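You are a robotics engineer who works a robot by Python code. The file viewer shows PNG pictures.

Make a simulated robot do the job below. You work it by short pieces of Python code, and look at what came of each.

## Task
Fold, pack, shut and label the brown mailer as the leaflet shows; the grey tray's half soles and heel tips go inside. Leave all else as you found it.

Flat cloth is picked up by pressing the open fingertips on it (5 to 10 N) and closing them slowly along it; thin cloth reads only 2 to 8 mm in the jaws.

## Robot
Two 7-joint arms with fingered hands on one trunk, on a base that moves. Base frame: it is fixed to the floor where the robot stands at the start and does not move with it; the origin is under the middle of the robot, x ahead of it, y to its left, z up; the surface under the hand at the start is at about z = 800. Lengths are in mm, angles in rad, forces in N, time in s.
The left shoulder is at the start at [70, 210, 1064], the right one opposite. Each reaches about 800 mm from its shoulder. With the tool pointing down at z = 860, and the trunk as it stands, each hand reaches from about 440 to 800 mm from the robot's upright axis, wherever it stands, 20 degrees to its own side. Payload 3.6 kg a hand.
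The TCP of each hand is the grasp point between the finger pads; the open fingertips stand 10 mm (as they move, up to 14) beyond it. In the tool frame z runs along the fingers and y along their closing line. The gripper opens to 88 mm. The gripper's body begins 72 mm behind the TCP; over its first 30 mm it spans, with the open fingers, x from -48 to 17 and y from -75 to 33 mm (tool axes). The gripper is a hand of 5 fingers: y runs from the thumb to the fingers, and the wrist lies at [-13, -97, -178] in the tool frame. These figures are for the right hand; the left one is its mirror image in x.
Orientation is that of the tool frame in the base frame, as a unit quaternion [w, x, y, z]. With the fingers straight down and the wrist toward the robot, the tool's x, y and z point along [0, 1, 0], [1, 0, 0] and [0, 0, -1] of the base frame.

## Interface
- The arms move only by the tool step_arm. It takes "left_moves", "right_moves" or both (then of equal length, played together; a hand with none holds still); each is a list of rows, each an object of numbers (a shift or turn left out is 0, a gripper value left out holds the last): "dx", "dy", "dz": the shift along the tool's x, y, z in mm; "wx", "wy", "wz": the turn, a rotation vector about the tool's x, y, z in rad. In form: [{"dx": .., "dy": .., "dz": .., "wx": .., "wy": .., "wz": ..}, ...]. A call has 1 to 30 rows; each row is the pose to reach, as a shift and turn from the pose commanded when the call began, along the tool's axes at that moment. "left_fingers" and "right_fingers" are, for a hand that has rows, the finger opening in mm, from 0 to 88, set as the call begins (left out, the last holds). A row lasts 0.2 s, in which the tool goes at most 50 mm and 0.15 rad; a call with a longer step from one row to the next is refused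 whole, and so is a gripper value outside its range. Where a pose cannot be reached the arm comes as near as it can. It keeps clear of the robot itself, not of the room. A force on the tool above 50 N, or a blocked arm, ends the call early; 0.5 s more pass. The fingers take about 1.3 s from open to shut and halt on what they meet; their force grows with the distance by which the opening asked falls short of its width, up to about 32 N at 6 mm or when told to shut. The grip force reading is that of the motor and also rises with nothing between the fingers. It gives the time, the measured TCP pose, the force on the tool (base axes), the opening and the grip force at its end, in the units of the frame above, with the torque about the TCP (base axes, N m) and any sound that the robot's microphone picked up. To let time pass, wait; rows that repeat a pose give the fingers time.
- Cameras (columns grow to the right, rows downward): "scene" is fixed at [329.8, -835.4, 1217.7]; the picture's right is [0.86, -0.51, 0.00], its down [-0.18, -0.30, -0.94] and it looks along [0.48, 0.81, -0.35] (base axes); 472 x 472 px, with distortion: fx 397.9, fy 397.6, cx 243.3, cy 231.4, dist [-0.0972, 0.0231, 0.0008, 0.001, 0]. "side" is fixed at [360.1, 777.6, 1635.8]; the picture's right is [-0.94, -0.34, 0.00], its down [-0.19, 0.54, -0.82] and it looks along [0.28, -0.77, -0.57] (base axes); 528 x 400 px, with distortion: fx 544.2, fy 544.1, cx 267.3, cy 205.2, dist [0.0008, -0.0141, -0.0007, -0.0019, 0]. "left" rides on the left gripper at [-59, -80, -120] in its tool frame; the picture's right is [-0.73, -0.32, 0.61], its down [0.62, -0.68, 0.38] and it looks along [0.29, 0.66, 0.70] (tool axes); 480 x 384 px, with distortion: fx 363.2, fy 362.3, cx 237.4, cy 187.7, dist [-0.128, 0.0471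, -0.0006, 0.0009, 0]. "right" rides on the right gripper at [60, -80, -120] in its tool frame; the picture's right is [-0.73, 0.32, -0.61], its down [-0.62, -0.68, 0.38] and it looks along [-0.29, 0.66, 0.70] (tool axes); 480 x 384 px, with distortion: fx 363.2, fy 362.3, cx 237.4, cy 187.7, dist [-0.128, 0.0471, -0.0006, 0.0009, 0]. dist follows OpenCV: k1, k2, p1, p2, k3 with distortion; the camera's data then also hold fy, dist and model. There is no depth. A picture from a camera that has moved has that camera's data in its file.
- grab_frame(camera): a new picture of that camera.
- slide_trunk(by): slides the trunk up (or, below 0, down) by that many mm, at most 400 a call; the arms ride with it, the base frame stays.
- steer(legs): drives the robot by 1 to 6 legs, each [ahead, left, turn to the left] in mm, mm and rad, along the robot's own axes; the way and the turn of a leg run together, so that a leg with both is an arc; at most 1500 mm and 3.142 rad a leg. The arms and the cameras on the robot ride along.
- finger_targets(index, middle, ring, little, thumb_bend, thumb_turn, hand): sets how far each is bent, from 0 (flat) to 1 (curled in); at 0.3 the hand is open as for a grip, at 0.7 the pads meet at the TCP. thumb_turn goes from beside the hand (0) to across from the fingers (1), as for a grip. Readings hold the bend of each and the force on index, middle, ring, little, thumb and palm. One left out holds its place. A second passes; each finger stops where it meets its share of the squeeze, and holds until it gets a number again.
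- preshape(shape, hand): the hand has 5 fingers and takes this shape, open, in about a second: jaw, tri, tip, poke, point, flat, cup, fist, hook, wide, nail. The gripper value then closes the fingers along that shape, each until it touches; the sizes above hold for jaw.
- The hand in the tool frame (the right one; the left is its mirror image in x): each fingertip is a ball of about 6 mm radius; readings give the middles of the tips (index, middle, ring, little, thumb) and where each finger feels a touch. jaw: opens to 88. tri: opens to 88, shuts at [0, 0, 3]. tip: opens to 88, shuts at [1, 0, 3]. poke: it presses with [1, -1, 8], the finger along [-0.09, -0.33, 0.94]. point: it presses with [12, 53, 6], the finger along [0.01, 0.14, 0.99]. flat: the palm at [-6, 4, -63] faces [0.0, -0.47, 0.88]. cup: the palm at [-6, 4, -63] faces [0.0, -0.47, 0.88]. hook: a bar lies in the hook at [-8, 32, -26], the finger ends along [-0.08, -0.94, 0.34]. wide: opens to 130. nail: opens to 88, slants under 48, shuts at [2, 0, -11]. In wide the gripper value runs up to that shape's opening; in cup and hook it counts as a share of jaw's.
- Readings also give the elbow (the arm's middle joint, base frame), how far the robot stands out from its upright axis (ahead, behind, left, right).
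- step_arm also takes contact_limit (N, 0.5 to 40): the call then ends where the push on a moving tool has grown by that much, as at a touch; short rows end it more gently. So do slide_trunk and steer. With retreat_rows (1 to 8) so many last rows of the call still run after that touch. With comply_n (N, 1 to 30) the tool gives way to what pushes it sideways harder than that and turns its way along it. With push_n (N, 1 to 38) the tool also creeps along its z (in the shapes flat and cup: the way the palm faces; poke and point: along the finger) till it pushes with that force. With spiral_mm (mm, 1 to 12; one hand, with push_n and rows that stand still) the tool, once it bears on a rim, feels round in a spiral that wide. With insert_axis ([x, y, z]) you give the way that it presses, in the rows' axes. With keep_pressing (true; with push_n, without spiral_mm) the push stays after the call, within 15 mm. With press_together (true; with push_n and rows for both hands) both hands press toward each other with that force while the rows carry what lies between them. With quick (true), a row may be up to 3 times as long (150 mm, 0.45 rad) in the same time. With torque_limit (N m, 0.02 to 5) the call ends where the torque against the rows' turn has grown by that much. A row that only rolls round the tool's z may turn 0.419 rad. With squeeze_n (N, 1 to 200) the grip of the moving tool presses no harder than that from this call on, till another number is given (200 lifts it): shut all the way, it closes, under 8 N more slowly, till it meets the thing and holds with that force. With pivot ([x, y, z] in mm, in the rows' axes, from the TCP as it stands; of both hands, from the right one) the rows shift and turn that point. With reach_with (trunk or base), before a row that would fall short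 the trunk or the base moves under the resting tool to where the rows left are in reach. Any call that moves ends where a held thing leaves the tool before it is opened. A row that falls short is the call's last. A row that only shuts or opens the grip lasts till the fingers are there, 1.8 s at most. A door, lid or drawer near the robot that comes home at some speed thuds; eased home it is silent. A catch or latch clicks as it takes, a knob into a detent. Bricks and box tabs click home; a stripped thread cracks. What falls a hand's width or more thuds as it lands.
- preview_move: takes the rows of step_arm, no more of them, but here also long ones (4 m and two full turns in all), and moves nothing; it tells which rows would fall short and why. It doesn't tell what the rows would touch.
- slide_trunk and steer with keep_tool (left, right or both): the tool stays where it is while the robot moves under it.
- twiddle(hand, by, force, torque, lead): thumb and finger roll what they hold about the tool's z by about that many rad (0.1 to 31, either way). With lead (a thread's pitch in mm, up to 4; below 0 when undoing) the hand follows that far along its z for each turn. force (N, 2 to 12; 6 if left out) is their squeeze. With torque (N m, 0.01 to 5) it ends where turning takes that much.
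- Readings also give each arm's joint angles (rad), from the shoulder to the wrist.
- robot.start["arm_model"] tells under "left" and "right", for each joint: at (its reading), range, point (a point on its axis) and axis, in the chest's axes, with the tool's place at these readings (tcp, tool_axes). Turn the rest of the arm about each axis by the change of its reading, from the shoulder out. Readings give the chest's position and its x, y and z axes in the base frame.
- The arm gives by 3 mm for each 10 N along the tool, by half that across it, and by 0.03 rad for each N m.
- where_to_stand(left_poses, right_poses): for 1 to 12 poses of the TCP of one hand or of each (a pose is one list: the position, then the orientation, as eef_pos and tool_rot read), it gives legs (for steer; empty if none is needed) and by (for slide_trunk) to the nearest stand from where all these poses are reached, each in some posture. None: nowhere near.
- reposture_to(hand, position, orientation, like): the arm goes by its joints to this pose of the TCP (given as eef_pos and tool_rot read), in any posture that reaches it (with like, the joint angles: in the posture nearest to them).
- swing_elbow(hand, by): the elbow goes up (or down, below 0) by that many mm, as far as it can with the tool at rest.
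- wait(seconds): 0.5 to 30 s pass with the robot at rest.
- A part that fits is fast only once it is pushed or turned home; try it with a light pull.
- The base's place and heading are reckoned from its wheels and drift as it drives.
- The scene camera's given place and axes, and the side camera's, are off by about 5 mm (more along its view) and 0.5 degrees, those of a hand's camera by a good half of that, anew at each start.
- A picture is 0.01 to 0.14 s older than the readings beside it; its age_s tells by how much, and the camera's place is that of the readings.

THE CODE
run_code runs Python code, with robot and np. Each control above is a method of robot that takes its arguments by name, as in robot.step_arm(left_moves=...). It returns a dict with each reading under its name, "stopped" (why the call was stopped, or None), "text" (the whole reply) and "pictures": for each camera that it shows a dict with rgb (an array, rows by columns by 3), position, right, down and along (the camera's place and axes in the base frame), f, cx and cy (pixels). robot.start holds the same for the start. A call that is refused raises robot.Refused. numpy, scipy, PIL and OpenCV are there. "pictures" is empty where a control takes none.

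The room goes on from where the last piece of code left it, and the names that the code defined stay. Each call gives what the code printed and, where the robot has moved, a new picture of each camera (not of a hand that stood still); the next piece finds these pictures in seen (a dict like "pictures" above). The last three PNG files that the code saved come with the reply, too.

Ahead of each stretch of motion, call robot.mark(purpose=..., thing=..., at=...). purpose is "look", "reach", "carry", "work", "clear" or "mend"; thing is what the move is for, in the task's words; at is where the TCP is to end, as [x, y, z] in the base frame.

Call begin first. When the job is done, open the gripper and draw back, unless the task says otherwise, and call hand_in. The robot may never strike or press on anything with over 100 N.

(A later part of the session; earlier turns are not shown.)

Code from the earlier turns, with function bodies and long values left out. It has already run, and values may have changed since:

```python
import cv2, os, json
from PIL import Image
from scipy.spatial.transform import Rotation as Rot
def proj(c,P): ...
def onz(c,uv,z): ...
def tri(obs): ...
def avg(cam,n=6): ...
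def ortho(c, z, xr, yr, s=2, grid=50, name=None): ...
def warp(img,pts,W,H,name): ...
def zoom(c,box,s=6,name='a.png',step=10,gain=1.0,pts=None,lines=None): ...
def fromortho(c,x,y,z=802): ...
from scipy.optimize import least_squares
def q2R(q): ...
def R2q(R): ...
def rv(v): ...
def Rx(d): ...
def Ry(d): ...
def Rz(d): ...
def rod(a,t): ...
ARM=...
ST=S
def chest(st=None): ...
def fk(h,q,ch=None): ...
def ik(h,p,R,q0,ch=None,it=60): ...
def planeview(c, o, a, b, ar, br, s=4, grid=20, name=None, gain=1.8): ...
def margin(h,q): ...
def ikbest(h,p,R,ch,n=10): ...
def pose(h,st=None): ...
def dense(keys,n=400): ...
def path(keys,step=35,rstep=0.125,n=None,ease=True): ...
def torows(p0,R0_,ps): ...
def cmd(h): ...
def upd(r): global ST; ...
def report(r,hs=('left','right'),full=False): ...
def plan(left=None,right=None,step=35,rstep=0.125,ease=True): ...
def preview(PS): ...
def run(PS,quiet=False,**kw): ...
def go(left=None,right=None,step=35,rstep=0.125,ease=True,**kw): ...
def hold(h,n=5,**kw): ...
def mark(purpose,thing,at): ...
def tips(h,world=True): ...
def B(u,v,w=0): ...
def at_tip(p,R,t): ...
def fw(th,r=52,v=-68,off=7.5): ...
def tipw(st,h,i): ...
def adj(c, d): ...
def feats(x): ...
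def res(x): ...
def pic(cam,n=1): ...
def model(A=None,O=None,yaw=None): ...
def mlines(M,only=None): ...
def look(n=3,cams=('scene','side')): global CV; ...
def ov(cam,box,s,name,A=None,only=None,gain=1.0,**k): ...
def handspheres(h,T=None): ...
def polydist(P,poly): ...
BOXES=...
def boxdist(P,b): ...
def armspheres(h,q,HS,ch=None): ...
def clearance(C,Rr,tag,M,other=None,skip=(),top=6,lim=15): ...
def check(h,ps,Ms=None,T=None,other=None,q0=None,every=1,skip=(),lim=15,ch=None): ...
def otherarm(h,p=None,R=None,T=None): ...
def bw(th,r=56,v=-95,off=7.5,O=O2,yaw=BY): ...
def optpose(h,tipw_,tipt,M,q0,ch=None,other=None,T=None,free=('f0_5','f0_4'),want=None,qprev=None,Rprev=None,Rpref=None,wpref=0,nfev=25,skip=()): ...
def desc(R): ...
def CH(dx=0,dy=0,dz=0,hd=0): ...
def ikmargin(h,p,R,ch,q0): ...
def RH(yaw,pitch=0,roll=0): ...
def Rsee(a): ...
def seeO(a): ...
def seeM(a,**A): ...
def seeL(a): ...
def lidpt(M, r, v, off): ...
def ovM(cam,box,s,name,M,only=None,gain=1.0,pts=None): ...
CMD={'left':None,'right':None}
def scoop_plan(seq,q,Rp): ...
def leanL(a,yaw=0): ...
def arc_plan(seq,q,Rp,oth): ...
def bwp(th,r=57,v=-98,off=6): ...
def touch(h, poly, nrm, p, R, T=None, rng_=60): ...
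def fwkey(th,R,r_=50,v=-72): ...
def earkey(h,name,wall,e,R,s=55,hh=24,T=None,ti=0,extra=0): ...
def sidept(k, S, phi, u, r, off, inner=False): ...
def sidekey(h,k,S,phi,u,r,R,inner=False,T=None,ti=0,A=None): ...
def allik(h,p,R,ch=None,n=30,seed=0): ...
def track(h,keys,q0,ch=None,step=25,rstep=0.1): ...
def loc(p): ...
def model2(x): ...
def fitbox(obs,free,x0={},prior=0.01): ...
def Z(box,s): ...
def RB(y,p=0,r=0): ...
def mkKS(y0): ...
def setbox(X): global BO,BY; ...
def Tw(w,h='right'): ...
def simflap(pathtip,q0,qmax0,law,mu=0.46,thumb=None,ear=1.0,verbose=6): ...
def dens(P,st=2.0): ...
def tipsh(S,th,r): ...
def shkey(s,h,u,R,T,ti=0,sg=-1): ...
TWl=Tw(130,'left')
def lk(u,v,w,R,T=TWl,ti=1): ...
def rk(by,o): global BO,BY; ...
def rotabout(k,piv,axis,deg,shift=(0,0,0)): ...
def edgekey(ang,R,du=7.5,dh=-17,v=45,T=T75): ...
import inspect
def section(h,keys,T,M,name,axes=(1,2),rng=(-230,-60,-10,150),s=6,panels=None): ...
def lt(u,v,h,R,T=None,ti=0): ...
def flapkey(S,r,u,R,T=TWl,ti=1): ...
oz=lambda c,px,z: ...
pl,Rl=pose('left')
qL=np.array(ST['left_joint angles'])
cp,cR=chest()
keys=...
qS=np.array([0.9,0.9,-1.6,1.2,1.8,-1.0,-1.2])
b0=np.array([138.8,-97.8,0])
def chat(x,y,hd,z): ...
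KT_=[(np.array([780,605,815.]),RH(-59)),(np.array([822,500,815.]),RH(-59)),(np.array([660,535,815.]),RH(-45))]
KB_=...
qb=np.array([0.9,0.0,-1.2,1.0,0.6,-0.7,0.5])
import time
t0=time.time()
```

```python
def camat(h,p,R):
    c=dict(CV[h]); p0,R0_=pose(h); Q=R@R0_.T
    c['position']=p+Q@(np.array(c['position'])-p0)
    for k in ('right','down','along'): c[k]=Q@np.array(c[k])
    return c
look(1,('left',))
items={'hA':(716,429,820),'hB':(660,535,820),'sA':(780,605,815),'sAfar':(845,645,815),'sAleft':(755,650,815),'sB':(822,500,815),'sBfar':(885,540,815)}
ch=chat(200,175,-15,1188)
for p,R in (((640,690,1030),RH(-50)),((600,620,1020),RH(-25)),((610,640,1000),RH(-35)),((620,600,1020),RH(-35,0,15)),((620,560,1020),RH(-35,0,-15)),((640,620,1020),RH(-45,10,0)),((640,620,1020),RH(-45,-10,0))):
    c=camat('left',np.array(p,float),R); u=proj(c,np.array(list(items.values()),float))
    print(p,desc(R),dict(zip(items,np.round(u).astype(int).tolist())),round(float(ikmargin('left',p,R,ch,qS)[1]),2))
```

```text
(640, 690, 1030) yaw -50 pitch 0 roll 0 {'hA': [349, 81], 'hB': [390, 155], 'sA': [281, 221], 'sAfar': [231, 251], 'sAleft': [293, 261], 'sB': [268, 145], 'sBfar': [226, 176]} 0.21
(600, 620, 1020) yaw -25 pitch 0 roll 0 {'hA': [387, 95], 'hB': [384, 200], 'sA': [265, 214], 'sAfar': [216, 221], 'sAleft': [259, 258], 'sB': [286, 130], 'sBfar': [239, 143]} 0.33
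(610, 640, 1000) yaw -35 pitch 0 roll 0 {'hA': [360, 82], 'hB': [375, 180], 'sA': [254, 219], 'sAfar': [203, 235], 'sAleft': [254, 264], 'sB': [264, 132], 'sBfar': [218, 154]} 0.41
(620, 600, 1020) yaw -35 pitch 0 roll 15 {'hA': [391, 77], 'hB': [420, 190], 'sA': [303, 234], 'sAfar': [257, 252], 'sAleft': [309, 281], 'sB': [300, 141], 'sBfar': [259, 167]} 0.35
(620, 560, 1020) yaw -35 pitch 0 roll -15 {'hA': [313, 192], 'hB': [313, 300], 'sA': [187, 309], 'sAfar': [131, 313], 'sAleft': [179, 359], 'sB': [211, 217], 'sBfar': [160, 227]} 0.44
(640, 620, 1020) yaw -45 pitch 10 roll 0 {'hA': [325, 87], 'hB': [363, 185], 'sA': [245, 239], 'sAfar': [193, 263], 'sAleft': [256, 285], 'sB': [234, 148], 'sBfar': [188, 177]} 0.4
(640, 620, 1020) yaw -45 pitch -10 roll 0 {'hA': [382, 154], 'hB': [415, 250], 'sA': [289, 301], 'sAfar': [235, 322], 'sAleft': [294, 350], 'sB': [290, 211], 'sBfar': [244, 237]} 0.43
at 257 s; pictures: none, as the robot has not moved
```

```python
pW=np.array([620,600,1020.]); RW=RH(-35,0,15)
pN=b0+Rz(15)@(pW-[200,175,0])+[0,0,100]; RN=Rz(15)@RW
qN,m=ikmargin('left',pN,RN,(cp,cR),qS); print(pN,desc(RN),qN.round(2),m)
kup=(pl+[-22,25,115],RH(-86,0))
qU=ik('left',*kup,qL)[0]; print(qU.round(2))
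HS=handspheres('left',Tw(50,'left'))
for f in np.linspace(0,1,9):
    q=qU+(qN-qU)*f; C,Rr_,tag,P_,Rm,pts=armspheres('left',q,HS); print(round(f,2),P_.round(),desc(Rm),'elbow',pts[3].round(),clearance(C,Rr_,tag,model(),lim=80,top=2))
```

```text
[ 434.5  421.4 1120. ] yaw -20 pitch 0 roll 15 [ 1.6  2.2 -1.6  2.1  1.6 -0.9 -0.5] 0.35027089827142
[ 0.9  0.9 -1.2  1.6 -1.5  1.   2.2]
0.0 [611.  63. 930.] yaw -86 pitch -0 roll 0 elbow [ 383.  327. 1160.] [(47.5, 'Sl', 'f0_5'), (47.9, 'eFl', 'f0_5')]
0.12 [ 642.   74. 1001.] yaw -86 pitch -16 roll 12 elbow [ 360.  360. 1197.] [(42.7, 'wl', 'f3_5'), (49.6, 'L', 'f3_5')]
0.25 [ 678.  112. 1078.] yaw -82 pitch -27 roll 26 elbow [ 328.  386. 1230.] [(71.4, 'T', 'f1_5')]
0.38 [ 705.  183. 1146.] yaw -72 pitch -34 roll 38 elbow [ 288.  405. 1259.] []
0.5 [ 707.  277. 1190.] yaw -56 pitch -35 roll 44 elbow [ 242.  416. 1281.] []
0.62 [ 672.  372. 1201.] yaw -37 pitch -32 roll 43 elbow [ 192.  417. 1295.] []
0.75 [ 604.  438. 1183.] yaw -22 pitch -22 roll 37 elbow [ 141.  411. 1300.] []
0.88 [ 518.  455. 1149.] yaw -15 pitch -9 roll 28 elbow [  91.  396. 1296.] []
1.0 [ 435.  421. 1120.] yaw -20 pitch 0 roll 15 elbow [  44.  373. 1283.] []
at 257 s; pictures: none, as the robot has not moved
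```

```python
kup=(pl+[-40,60,140],RH(-82,0))
mark('clear','brown mailer: let go of its left wall',kup[0])
r=run({'left':[(pl,Rl)]+path([cmd('left'),(pl+[0,0,45],Rl),(pl+[-5,6,95],Rl),kup],40,0.14)},left_fingers=50)
mark('reach','half soles on the grey tray',pW)
r=upd(robot.reposture_to(hand='left',position=[float(x) for x in pN],orientation=[float(x) for x in np.roll(Rot.from_matrix(RN).as_quat(),1)],like=[float(x) for x in qN])); CMD['left']=None; report(r,['left'])
```

```text
t 261.3 stopped None [] {"left joints allow a turn about the tool's z of": [5.585, -0.524]}
  left [592.0, 98.1, 953.8] F [0.5, -0.8, -0.3] w 50.6 ff [0.0, 0.0, 0.0, 0.0, 0.0, 0.1]  err [-1.5  0.5 -1. ] 0.5deg q [0.89, 1.04, -1.19, 1.78, -1.43, 0.97, 2.21]
t 265.5 stopped None [] {}
  left [435.6, 420.5, 1119.4] F [1.0, -0.3, 0.3] w 50.2 ff [0.0, 0.0, 0.0, 0.0, 0.0, 0.1]  q [1.58, 2.22, -1.55, 2.15, 1.65, -0.91, -0.53]
at 265 s; pictures: scene, left, side
```

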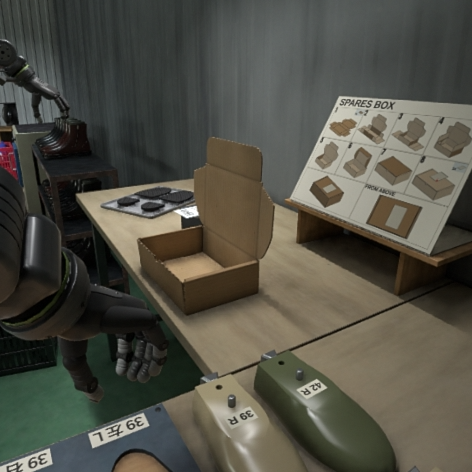

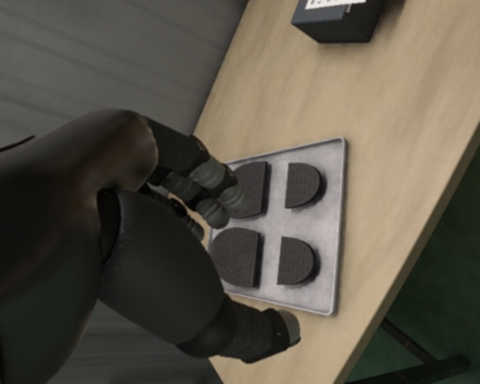

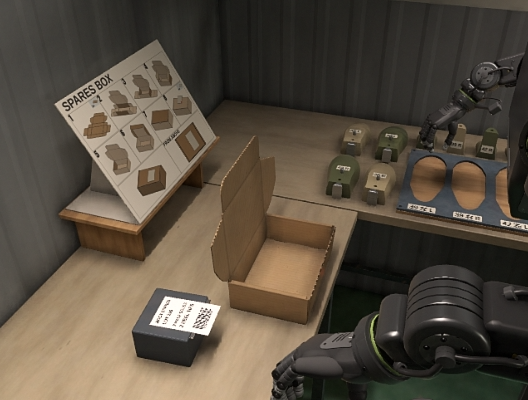

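```python
look(16,('scene','side','left')); V1=dict(CV)
zoom(CV['left'],(190,120,370,330),5,'a.png',gain=1.5)
zoom(CV['scene'],(95,178,205,222),10,'b.png',gain=1.4,step=5)
ov('side',(200,125,350,335),5,'c.png',gain=1.3)
```

```text
at 265 s; pictures: a.png, b.png, c.png
```

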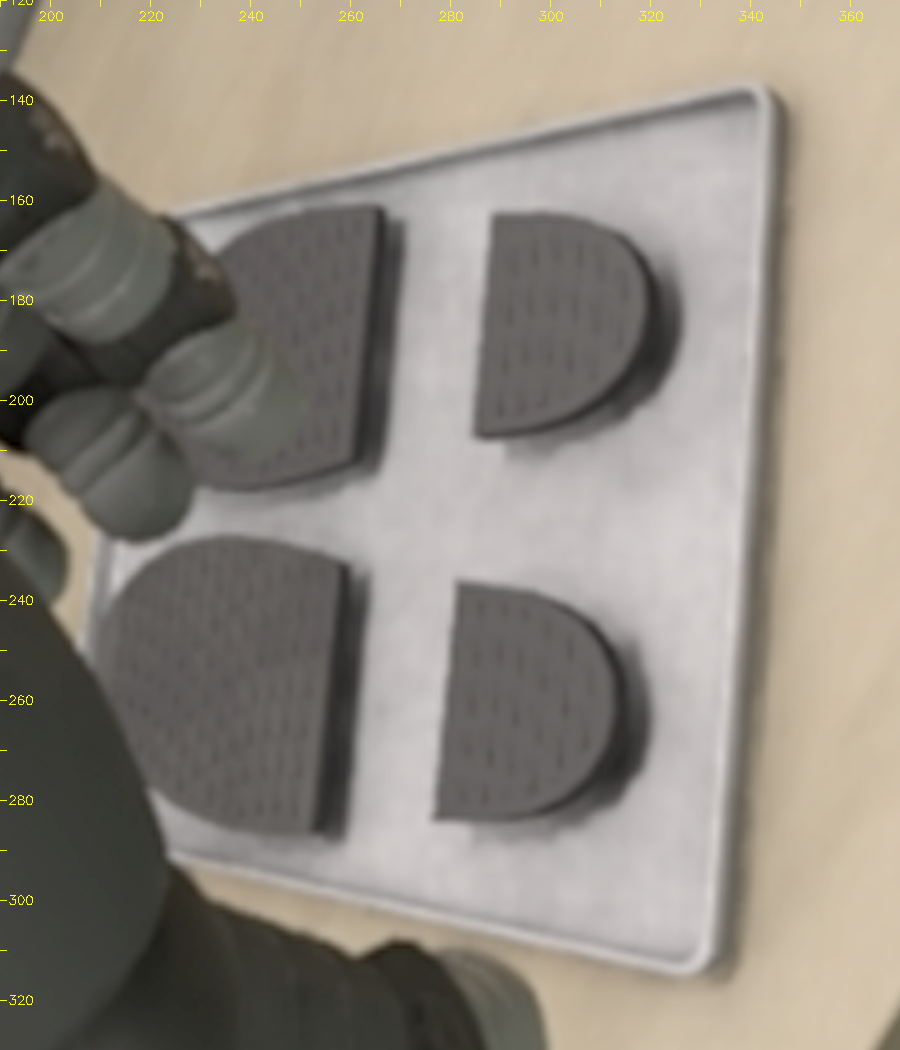

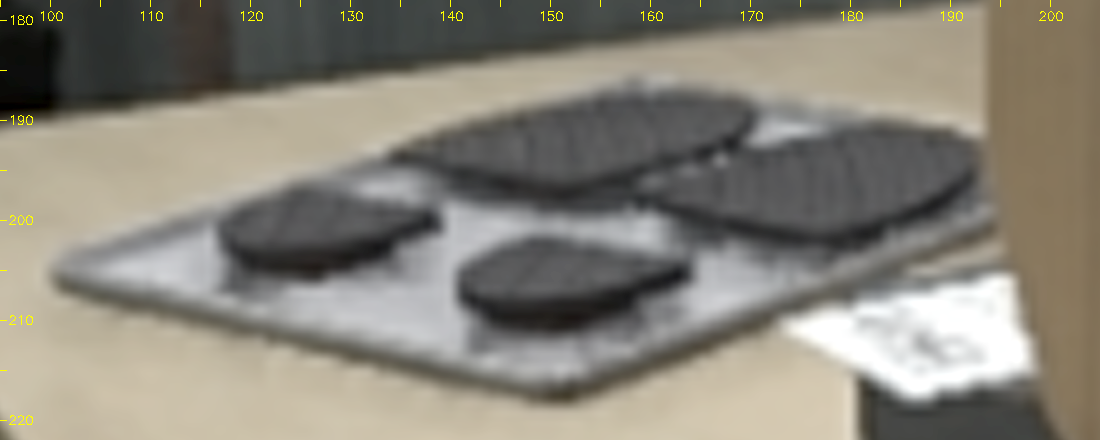

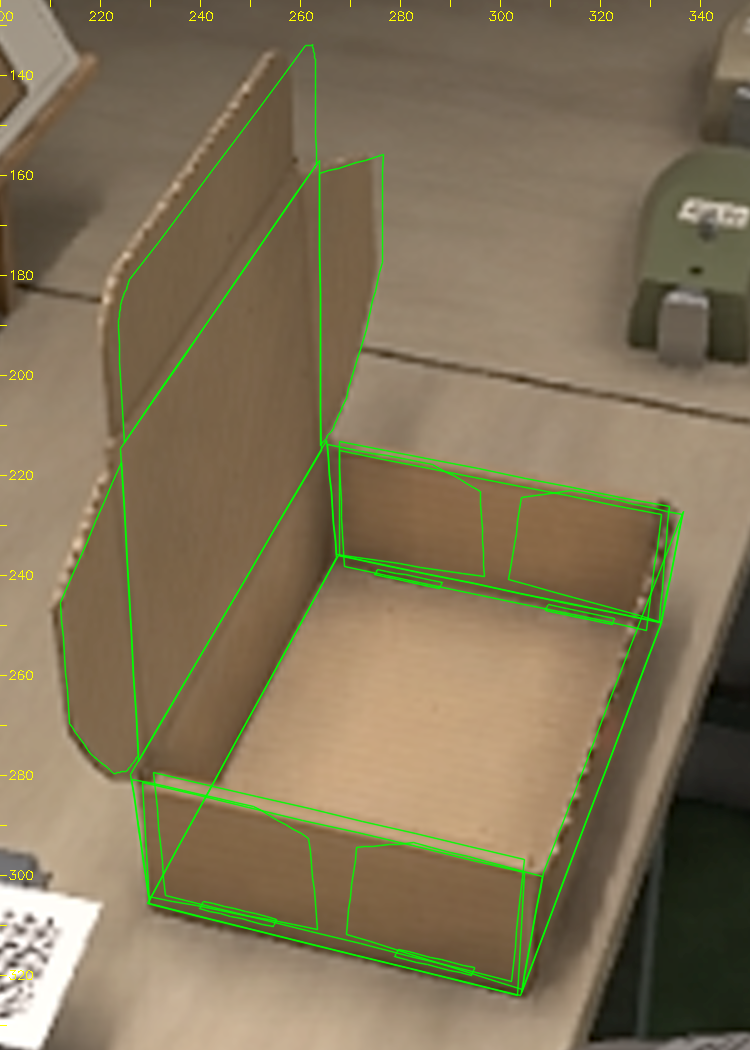

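```python
zl=Z((190,120),5); zs=Z((95,178),10)
pairs={'hA r':(zl(493,215),zs(690,266)),'hA l':(zl(476,434),zs(530,237)),'hB r':(zl(459,581),zs(440,212)),'hB l':(zl(436,818),zs(300,187)),'sB r':(zl(380,208),zs(832,234)),'sB l':(zl(355,458),zs(640,189)),'sA r':(zl(343,565),zs(562,187)),'sA l':(zl(312,830),zs(392,152)),'tray fr':(zl(765,92),zs(565,385)),'tray fl':(zl(705,968),zs(55,268))}
def tri2(obs):
    f=lambda P:np.concatenate([proj(c,P[None])[0]-px for c,px in obs]); s=least_squares(f,[700,500,810.]); return s.x,s.fun
PT={}
for n,(a,b) in pairs.items():
    P_,e=tri2([(V1['left'],a),(V1['scene'],b)]); PT[n]=P_; print(n,P_.round(1),e.round(1))
for n in ('hA','hB','sA','sB'): print(n,np.linalg.norm(PT[n+' r']-PT[n+' l']).round(1))
```

```text
hA r [755.1 417.2 821.5] [ 0.3  0.1  0.4 -0.6]
hA l [719.  478.5 821.7] [ 0.4  0.2  0.6 -0.7]
hB r [697.9 519.1 822.2] [ 0.2  0.1  0.3 -0.4]
hB l [664.3 582.7 820.5] [ 0.2  0.1  0.4 -0.4]
sB r [812.1 435.4 818. ] [ 0.  0.  0. -0.]
sB l [767.  511.  820.3] [-0.2 -0.1 -0.3  0.4]
sA r [750.5 543.2 818.5] [ 0.2  0.1  0.4 -0.5]
sA l [708.8 619.7 819. ] [ 0.2  0.1  0.4 -0.4]
tray fr [687.2 347.9 809.6] [ 0.2  0.1  0.3 -0.4]
tray fl [569.6 562.5 808. ] [ 0.   0.   0.1 -0.1]
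hA 71.2
hB 71.9
sA 87.1
sB 88.1
at 265 s; pictures: none, as the robot has not moved
```

```python
mark('reach','half soles on the grey tray',pW)
# arc leg that ends at (200,175), turned -15 deg
th=np.radians(-15); D=np.array([200-138.8,175+97.8])
Mx=np.array([[np.sin(th),np.cos(th)-1],[1-np.cos(th),np.sin(th)]])/th
leg=np.linalg.solve(Mx,D); print(leg)
r=upd(robot.steer(legs=[[float(leg[0]),float(leg[1]),float(th)]])); CMD['left']=None; CMD['right']=None; report(r); print(ST['robot x, y, heading'])
if not r['stopped']:
    r=upd(robot.slide_trunk(by=-100)); report(r); print(ST['chest position'])
look(12,('scene','side','left')); V2=dict(CV)
zoom(CV['left'],(180,0,480,330),3.3,'a.png',gain=1.5,pts=np.array(list(PT.values())))
```

```text
[ 25.1 279.3]
t 267.6 stopped None [] {}
  left [623.5, 592.9, 1121.4] F [-0.3, 0.1, -0.8] w 50.2 ff [0.1, 0.1, 0.0, 0.0, 0.0, 0.0]  q [1.58, 2.22, -1.55, 2.15, 1.65, -0.91, -0.53]
  right [317.2, -305.7, 958.0] F [0.3, 0.4, -0.3] w 23.1 ff [0.0, 0.0, 0.0, 0.1, 0.0, 0.1]  q [1.61, 2.24, -2.15, 2.19, -1.43, 0.61, 2.31]
[199.4, 170.6, -0.259]
t 269.3 stopped None [] {}
  left [623.6, 595.9, 1020.9] F [-0.6, 0.0, 0.5] w 50.2 ff [0.1, 0.0, 0.0, 0.0, 0.0, 0.1]  q [1.58, 2.22, -1.55, 2.14, 1.66, -0.91, -0.53]
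  right [318.2, -303.6, 859.9] F [-0.4, 0.1, -0.9] w 23.1 ff [0.0, 0.0, 0.0, 0.1, 0.0, 0.0]  q [1.6, 2.24, -2.15, 2.19, -1.42, 0.61, 2.3]
[198.3, 169.7, 1188.5]
at 269 s; pictures: scene, right, left, side, a.png
```

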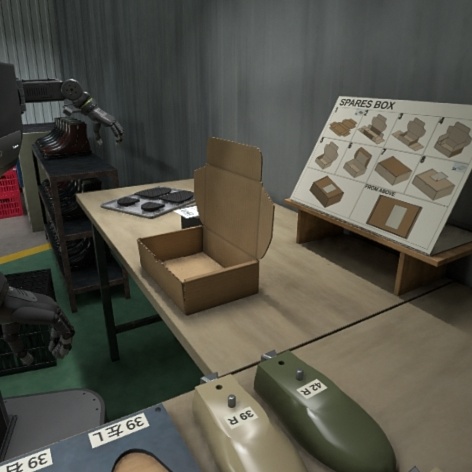

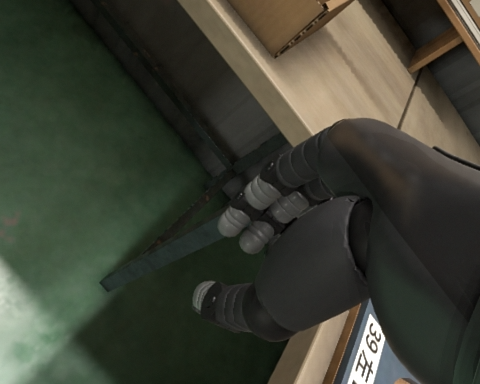

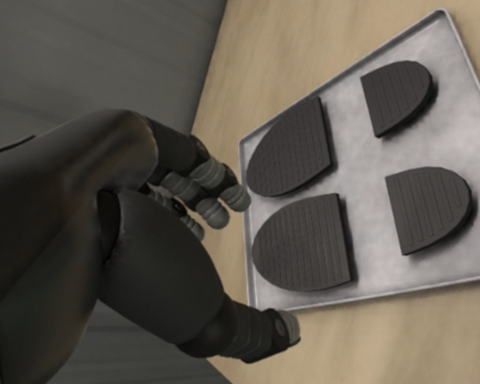

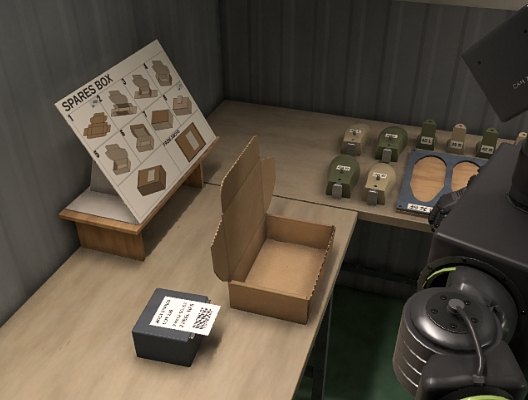

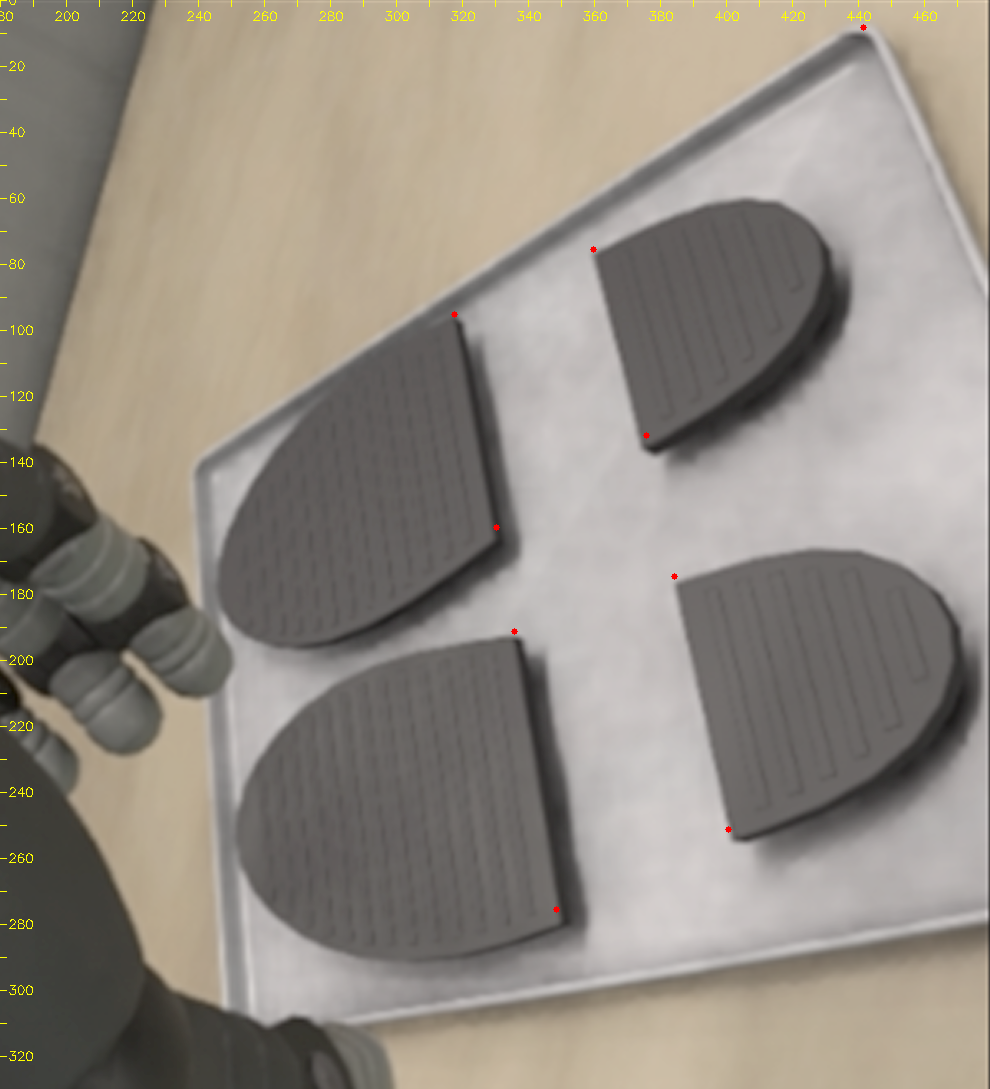

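```python
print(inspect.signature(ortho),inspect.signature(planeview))
def topview(c,O,yaw,rng,s,z,name,gain=1.5,step=10):
    a0,a1,b0_,b1=rng; A_,B_=np.meshgrid(np.arange(int((a1-a0)*s))/s+a0,b1-np.arange(int((b1-b0_)*s))/s)
    P=np.stack([A_,B_,0*A_],-1).reshape(-1,3)@Rz(yaw).T+np.array([O[0],O[1],z]); uv=proj(c,P).reshape(A_.shape+(2,)).astype(np.float32)
    im=cv2.remap(c['rgb'].astype(np.uint8),uv[...,0],uv[...,1],cv2.INTER_CUBIC); im=np.ascontiguousarray((255*(im/255.)**(1/gain)).astype(np.uint8))
    for a in range(int(np.ceil(a0/step)*step),a1,step):
        x=int((a-a0)*s); cv2.line(im,(x,0),(x,7),(255,255,0),1)
        if a%(2*step)==0: cv2.putText(im,str(a),(x-10,20),0,0.4,(255,255,0),1)
    for b in range(int(np.ceil(b0_/step)*step),b1,step):
        y=int((b1-b)*s); cv2.line(im,(0,y),(7,y),(255,255,0),1)
        if b%(2*step)==0: cv2.putText(im,str(b),(9,y+4),0,0.4,(255,255,0),1)
    if name: Image.fromarray(im).save(name)
    return im
TO=np.array([687.,348.]); TY=29.5
topview(V2['left'],TO,TY,(-20,290,-20,270),3.4,819,'a.png')
topview(V1['left'],TO,TY,(-20,290,-20,270),3.4,819,'b.png')
```

```text
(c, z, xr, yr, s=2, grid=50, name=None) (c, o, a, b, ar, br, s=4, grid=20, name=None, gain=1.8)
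at 269 s; pictures: a.png, b.png
```

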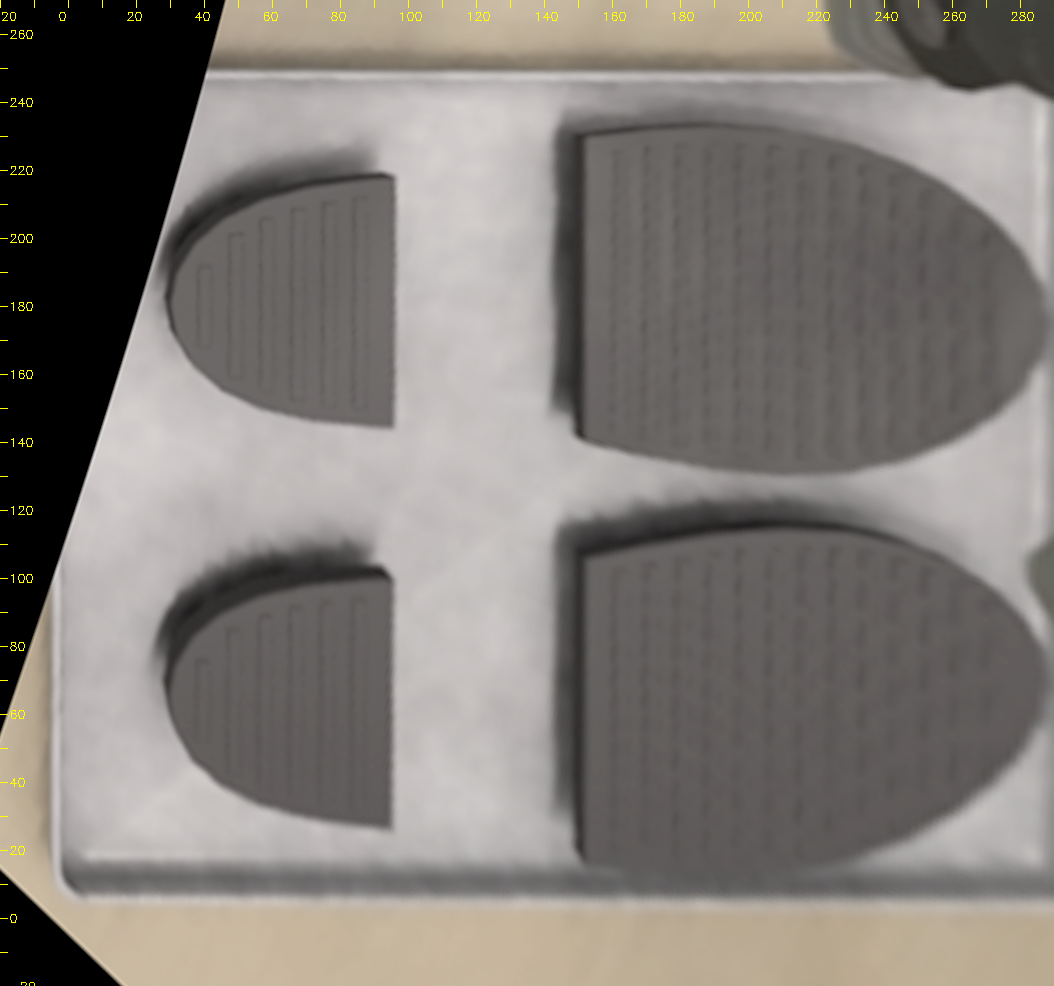

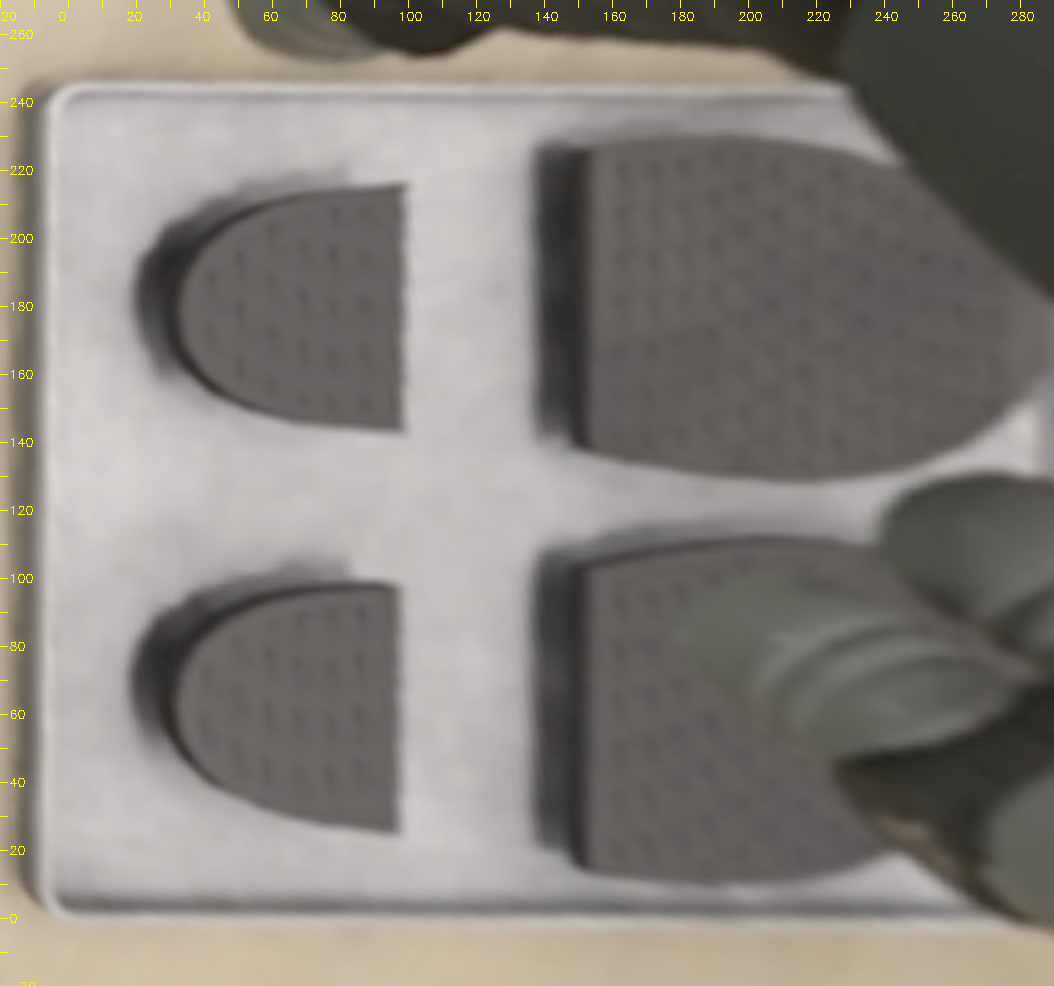

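```python
def TP(a,b,z): return np.r_[TO,0]+Rz(TY)@np.array([a,b,z],float)
def tloc(p): return Rz(-TY)@(np.array(p)-np.r_[TO,0])
BOXES['tray']=((560,340,800),(960,720,809))
Rg=RH(TY-90,7)
kg=at_tip(TP(209,123.5,816),Rg,TWl[1]); kpre=(kg[0]+[0,0,55],Rg)
print(kg[0],[np.round(tloc(kg[0]+Rg@t),1) for t in TWl])
P=plan(left=[(np.array([700,612,960.]),RH(-50,4,6)),kpre],step=38)
preview({'left':P['left']+[kg]})
```

```text
[765.2 616.2 813.8] [array([195.2, 123. , 818.2]), array([209. , 123.5, 816. ]), array([222.8, 122.9, 819.7]), array([239.2, 126.7, 836.9]), array([200.3, 263.2, 835.4])]
8 rows; every row is in reach
left fingertips at the last pose, as now bent (base frame): [[776.0, 586.0, 806.0], [788.0, 592.0, 806.0], [800.0, 599.0, 809.0], [814.0, 602.0, 819.0], [749.0, 643.0, 814.0]]
at 269 s; pictures: scene, side
```

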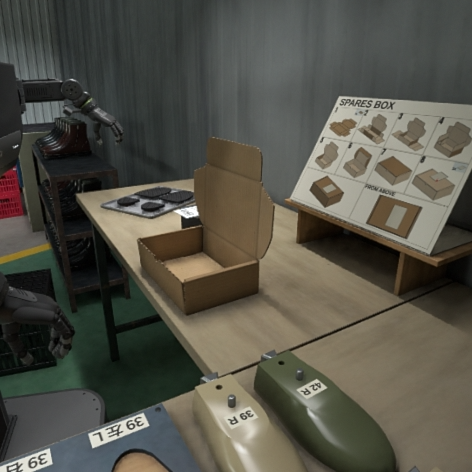

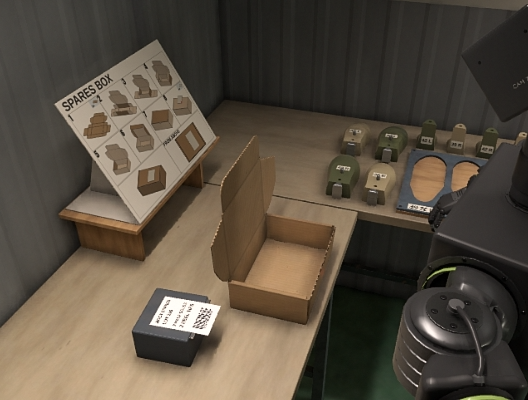

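```python
Rg=RH(TY-90,8)
kg=at_tip(TP(209,123.5,814),Rg,TWl[1]); kpre=(kg[0]+[0,0,50],Rg)
mark('reach','first half sole on the grey tray',kg[0])
r=go(left=[(np.array([700,612,955.]),RH(-50,4,6)),kpre],step=38,left_fingers=130)
print([np.round(tloc(t),1) for t in tips('left')],ST['left_bend'])
look(8,('scene','left')); V3=dict(CV)
topview(V3['left'],TO,TY,(120,300,-10,260),4,819,'a.png')
zoom(V3['left'],(0,0,480,384),2,'b.png',gain=1.5,pts=tips('left'))
```

```text
t 272.0 stopped None [] {"left joints allow a turn about the tool's z of": [0.349, -0.698]}
  left [764.7, 614.4, 861.8] F [0.3, 0.6, 0.5] w 129.6 ff [0.0, 0.0, 0.0, 0.0, 0.0, 0.1]  err [-0.5 -1.8 -1.2] 0.2deg q [1.42, 1.39, -1.91, 1.04, 2.37, -1.0, -1.46]
[array([194.2, 121.6, 863.3]), array([208.4, 122.3, 862.9]), array([222.9, 120.6, 865.8]), array([237.8, 123.6, 885. ]), array([198.3, 262. , 886. ])] [0.13, 0.15, 0.12, 0.0, 0.0, 1.0]
at 272 s; pictures: scene, left, side, a.png, b.png
```

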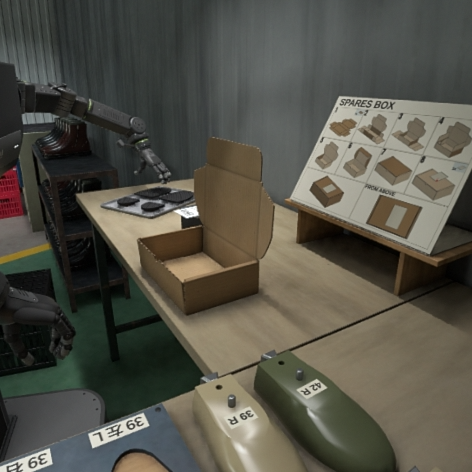

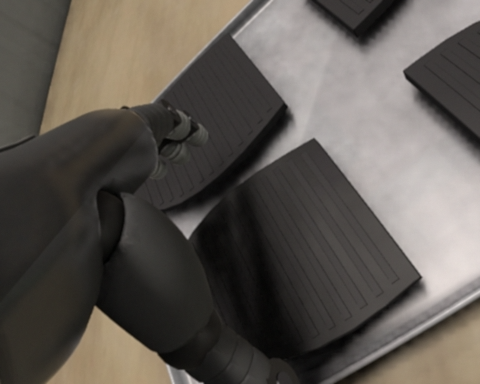

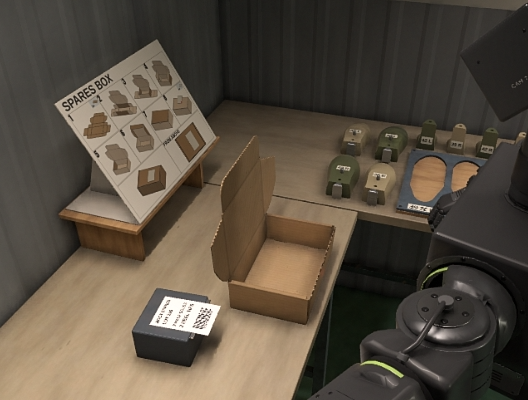

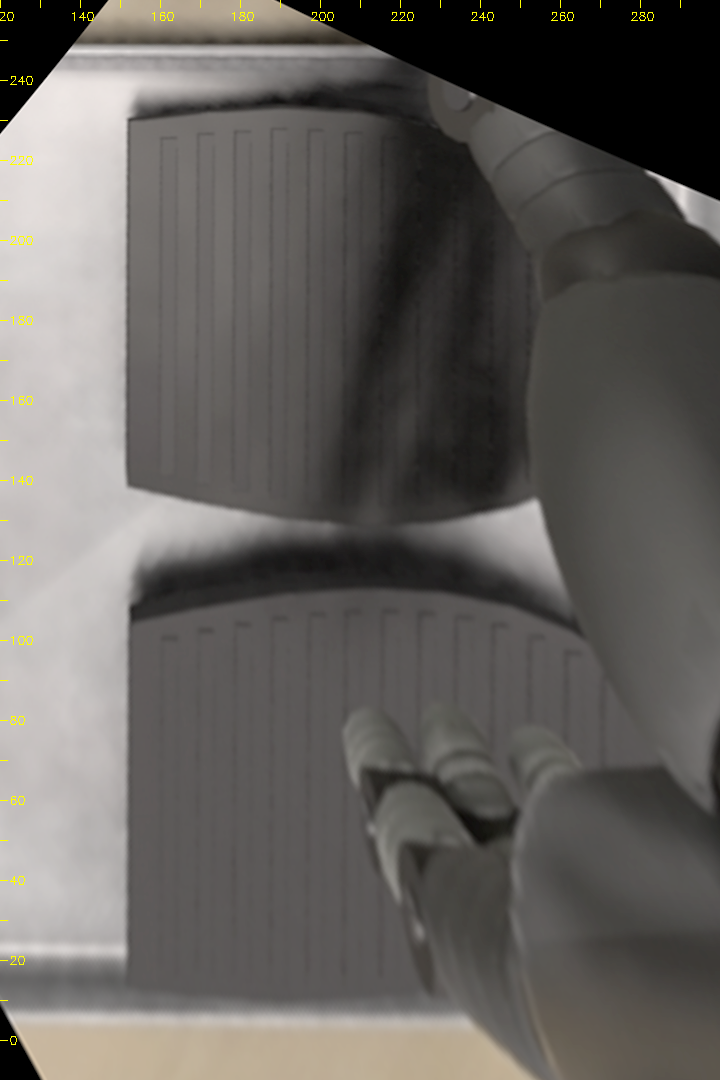

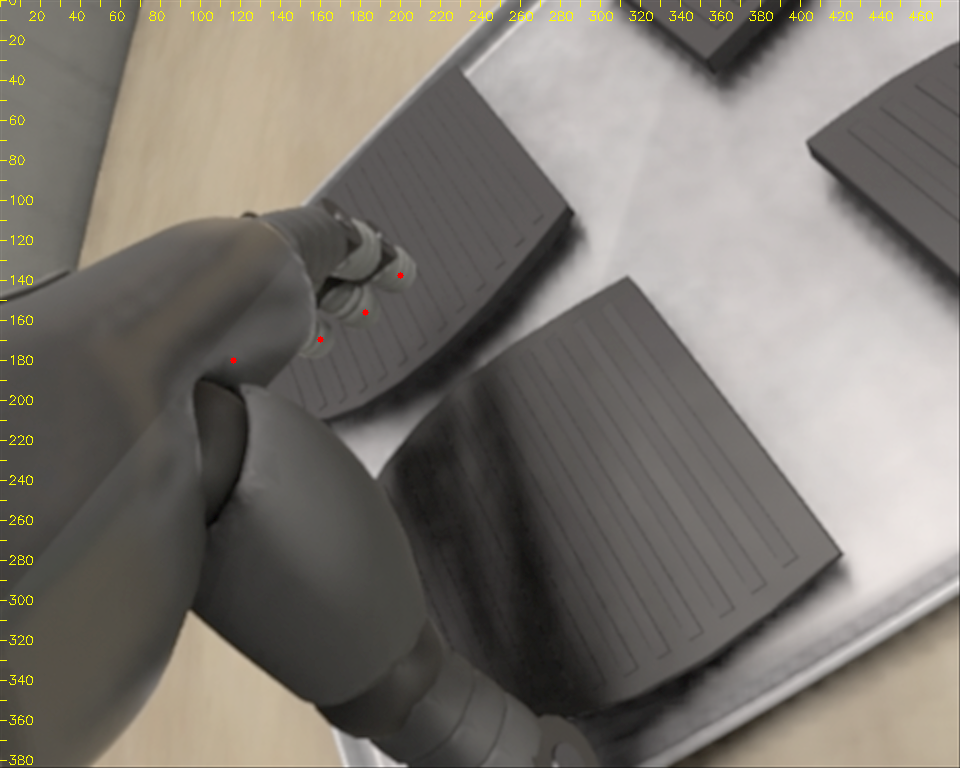

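```python
zoom(V3['left'],(200,10,440,300),4,'a.png',gain=1.8)
z2=Z((180,0),3.3); z3=Z((0,0),2)
pr_={'sA r':(zl(343,565),z2(516,636),z3(628,276)),'sA l':(zl(312,830),z2(561,924),z3(841,554)),'sB l':(zl(355,458),z2(497,538),z3(570,207)),'sB r':(zl(380,208),z2(457,318),z3(461,68)),'hB r':(zl(459,581),z2(675,583),z3(807,143)),'hA l':(zl(476,434),z2(642,441),z3(706,64))}
for n,(a,b,c) in pr_.items():
    P_,e=tri2([(V2['left'],b),(V3['left'],c)]); P2,e2=tri2([(V1['left'],a),(V2['left'],b),(V3['left'],c)]); print(n,tloc(P_).round(1),e.round(1),'|',tloc(P2).round(1),e2.round(1))
```

```text
sA r [151.6 139.1 818.7] [-0.8 -0.9  0.5  0.4] | [151.6 139.  818.6] [ 0.1  0.3 -0.7 -1.   0.4  0.3]
sA l [152.2 230.2 818.6] [ 0.   0.2 -0.  -0.1] | [152.3 229.9 818.4] [ 0.4  2.7  0.  -0.1 -0.5 -0.4]
sB l [152.3 104.6 817.6] [-0.2 -0.2  0.2  0.1] | [152.5 103.7 816.7] [ 0.3  1.  -0.  -0.7 -0.2  0.1]
sB r [150.8  17.3 818.8] [-0.1 -0.1  0.1  0. ] | [151.  16. 818.] [ 0.3  0.8 -0.  -0.6 -0.2  0.1]
hB r [ 94.5 145.1 821.4] [-0.1 -0.1  0.1  0. ] | [ 94.5 144.8 821.1] [ 0.2  1.  -0.  -0.3 -0.2 -0. ]
hA l [ 94.7  98.3 818.2] [ 0.9  0.8 -0.6 -0.4] | [ 94.7  98.2 818.3] [ 0.6  0.9  0.7  0.7 -0.9 -0.5]
at 272 s; pictures: a.png
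```

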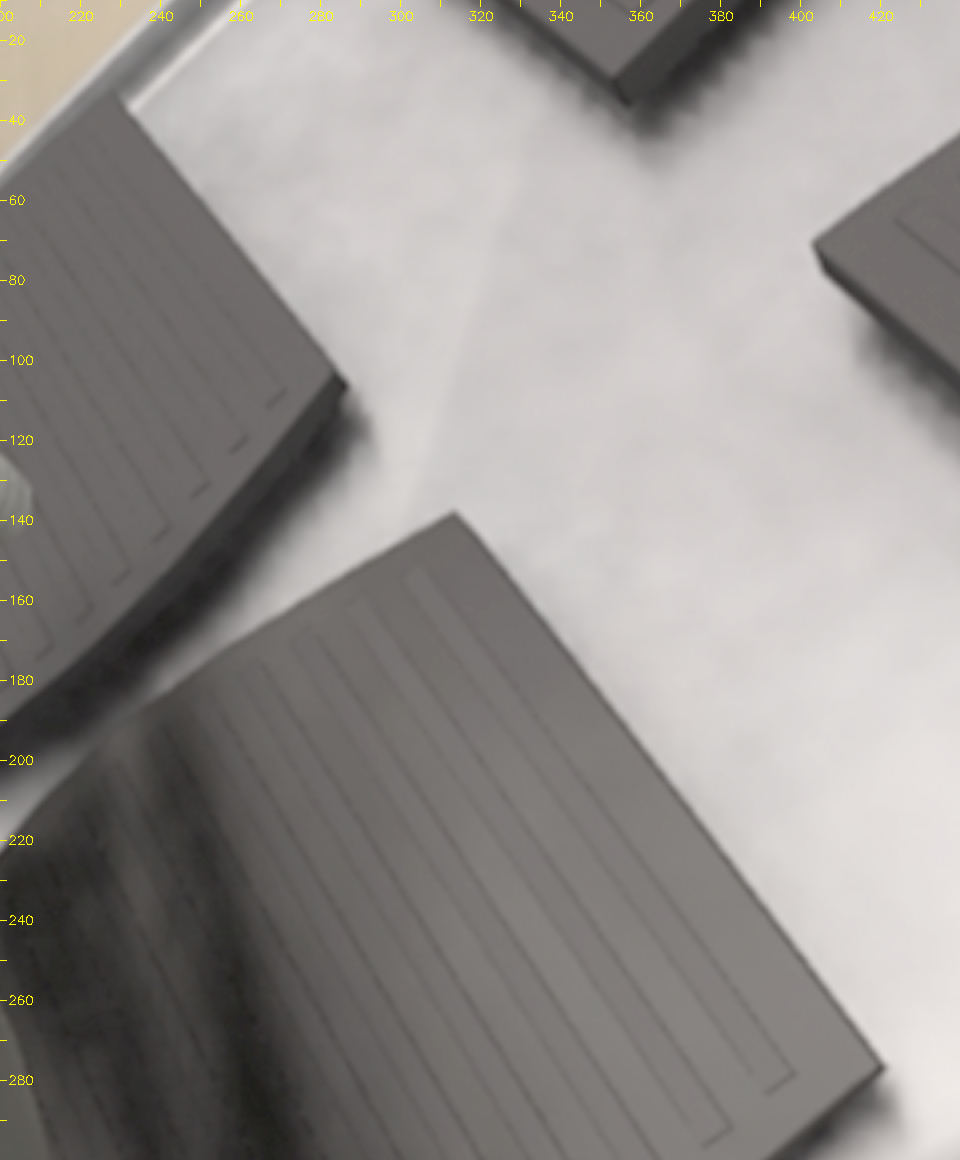

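```python
Rg=RH(TY-90,9)
kg=at_tip(TP(209.5,122.5,813.3),Rg,TWl[1])
r=run({'left':path([cmd('left'),kg],16,0.1)},squeeze_n=14)
print([np.round(tloc(t),1) for t in tips('left')])
if not r['stopped'] and np.abs(ST['left_ft_force']).max()<3:
    mark('work','first half sole: grip it',kg[0])
    r=upd(robot.finger_targets(thumb_bend=0.62,hand='left')); report(r,['left']); print([np.round(tloc(t),1) for t in tips('left')],ST['left_bend'])
look(3,('scene','left'))
zoom(CV['left'],(0,0,480,384),2,'b.png',gain=1.8)
```

```text
t 273.5 stopped None [] {'left_touch': [None, [9.0, 77.0, -14.0], None, None, None], "left joints allow a turn about the tool's z of": [0.349, -0.524]}
  left [766.4, 614.5, 812.3] F [-0.9, 0.8, -0.2] w 129.5 ff [0.0, 1.2, 0.3, 0.0, 0.1, 0.1]  err [ 0.3 -1.1 -1.3] 0.2deg q [1.25, 1.28, -1.89, 0.9, 2.5, -0.95, -1.58]
[array([195.8, 120.8, 812.5]), array([209.9, 122.7, 811.6]), array([224.5, 120.3, 815.3]), array([239.5, 122.5, 834.1]), array([199.7, 260.8, 837.7])]
t 274.9 stopped None [] {'left_mean force': [-0.95, 1.13, 1.07], 'left_touch': [[-6.1, 64.9, -19.9], [10.6, 71.6, -16.1], [23.3, 66.7, -19.7], None, [8.5, -34.2, -0.5]], 'right_mean force': [0.12, 0.05, -0.14]}
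  left [766.6, 614.4, 813.9] F [-2.1, 1.5, 1.7] w 99.1 ff [1.3, 1.6, 0.6, 0.0, 3.7, 0.0]  err [ 0.5 -1.2  0.3] 0.2deg q [1.25, 1.28, -1.89, 0.91, 2.5, -0.95, -1.57]
[array([194.1, 119.6, 816.5]), array([209.6, 119.7, 814.7]), array([224.8, 119.9, 816.3]), array([239.5, 122.2, 835.6]), array([209. , 231.7, 816.4])] [0.11, 0.14, 0.11, 0.0, 0.14, 1.0]
at 275 s; pictures: scene, left, side, b.png
```

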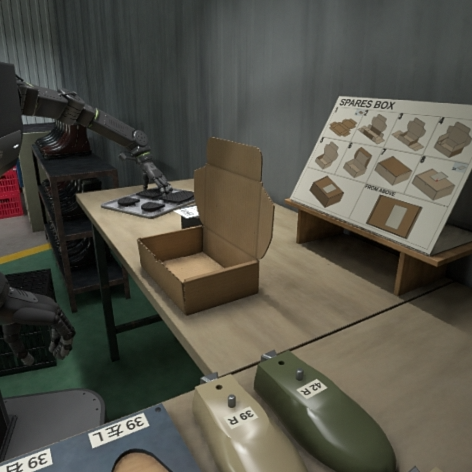

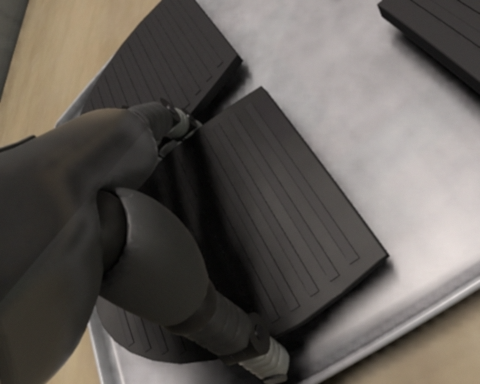

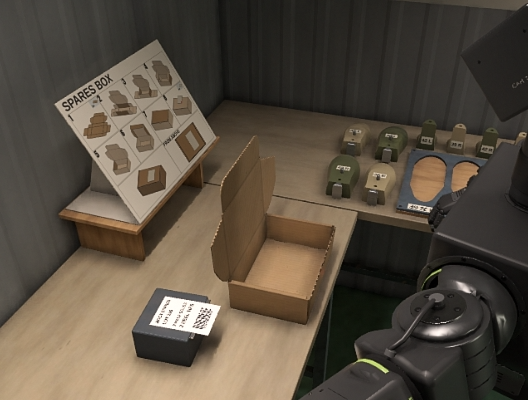

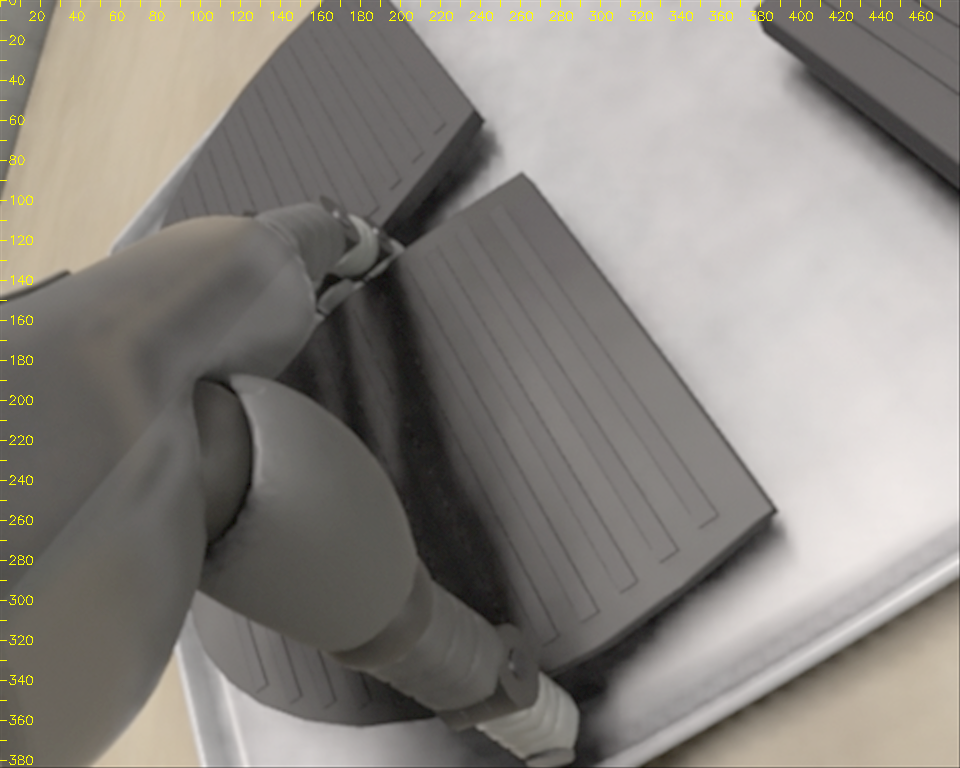

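```python
k0=cmd('left')
mark('carry','first half sole to the brown mailer',B(70,-42,12))
r=run({'left':[(k0[0]+[0,0,d],k0[1]) for d in (4,11,20,30)]},squeeze_n=26)
print([np.round(tloc(t),1) for t in tips('left')],ST['left_bend'])
old=CV['left']; look(3,('scene','left'))
Image.fromarray(np.hstack([zoom(old,(100,0,480,384),1.5,None,gain=1.8),zoom(CV['left'],(100,0,480,384),1.5,None,gain=1.8)])).save('b.png')
zoom(CV['scene'],(95,150,205,222),9,'a.png',gain=1.4,step=5)
```

```text
t 276.4 stopped None [] {"left joints allow a turn about the tool's z of": [0.349, -0.524]}
  left [765.6, 614.5, 843.3] F [0.3, 0.5, -0.7] w 93.5 ff [0.0, 0.1, 0.0, 0.1, 0.0, 0.1]  err [-0.5 -1.1 -0.3] 0.2deg q [1.34, 1.34, -1.88, 0.98, 2.39, -0.99, -1.48]
[array([194.8, 121.5, 843.4]), array([209.9, 120.9, 842.4]), array([223.2, 120.3, 845.7]), array([238.7, 122.8, 864.9]), array([213.7, 228.4, 846.2])] [0.12, 0.15, 0.11, 0.0, 0.15, 1.0]
at 276 s; pictures: scene, left, side, b.png, a.png
```

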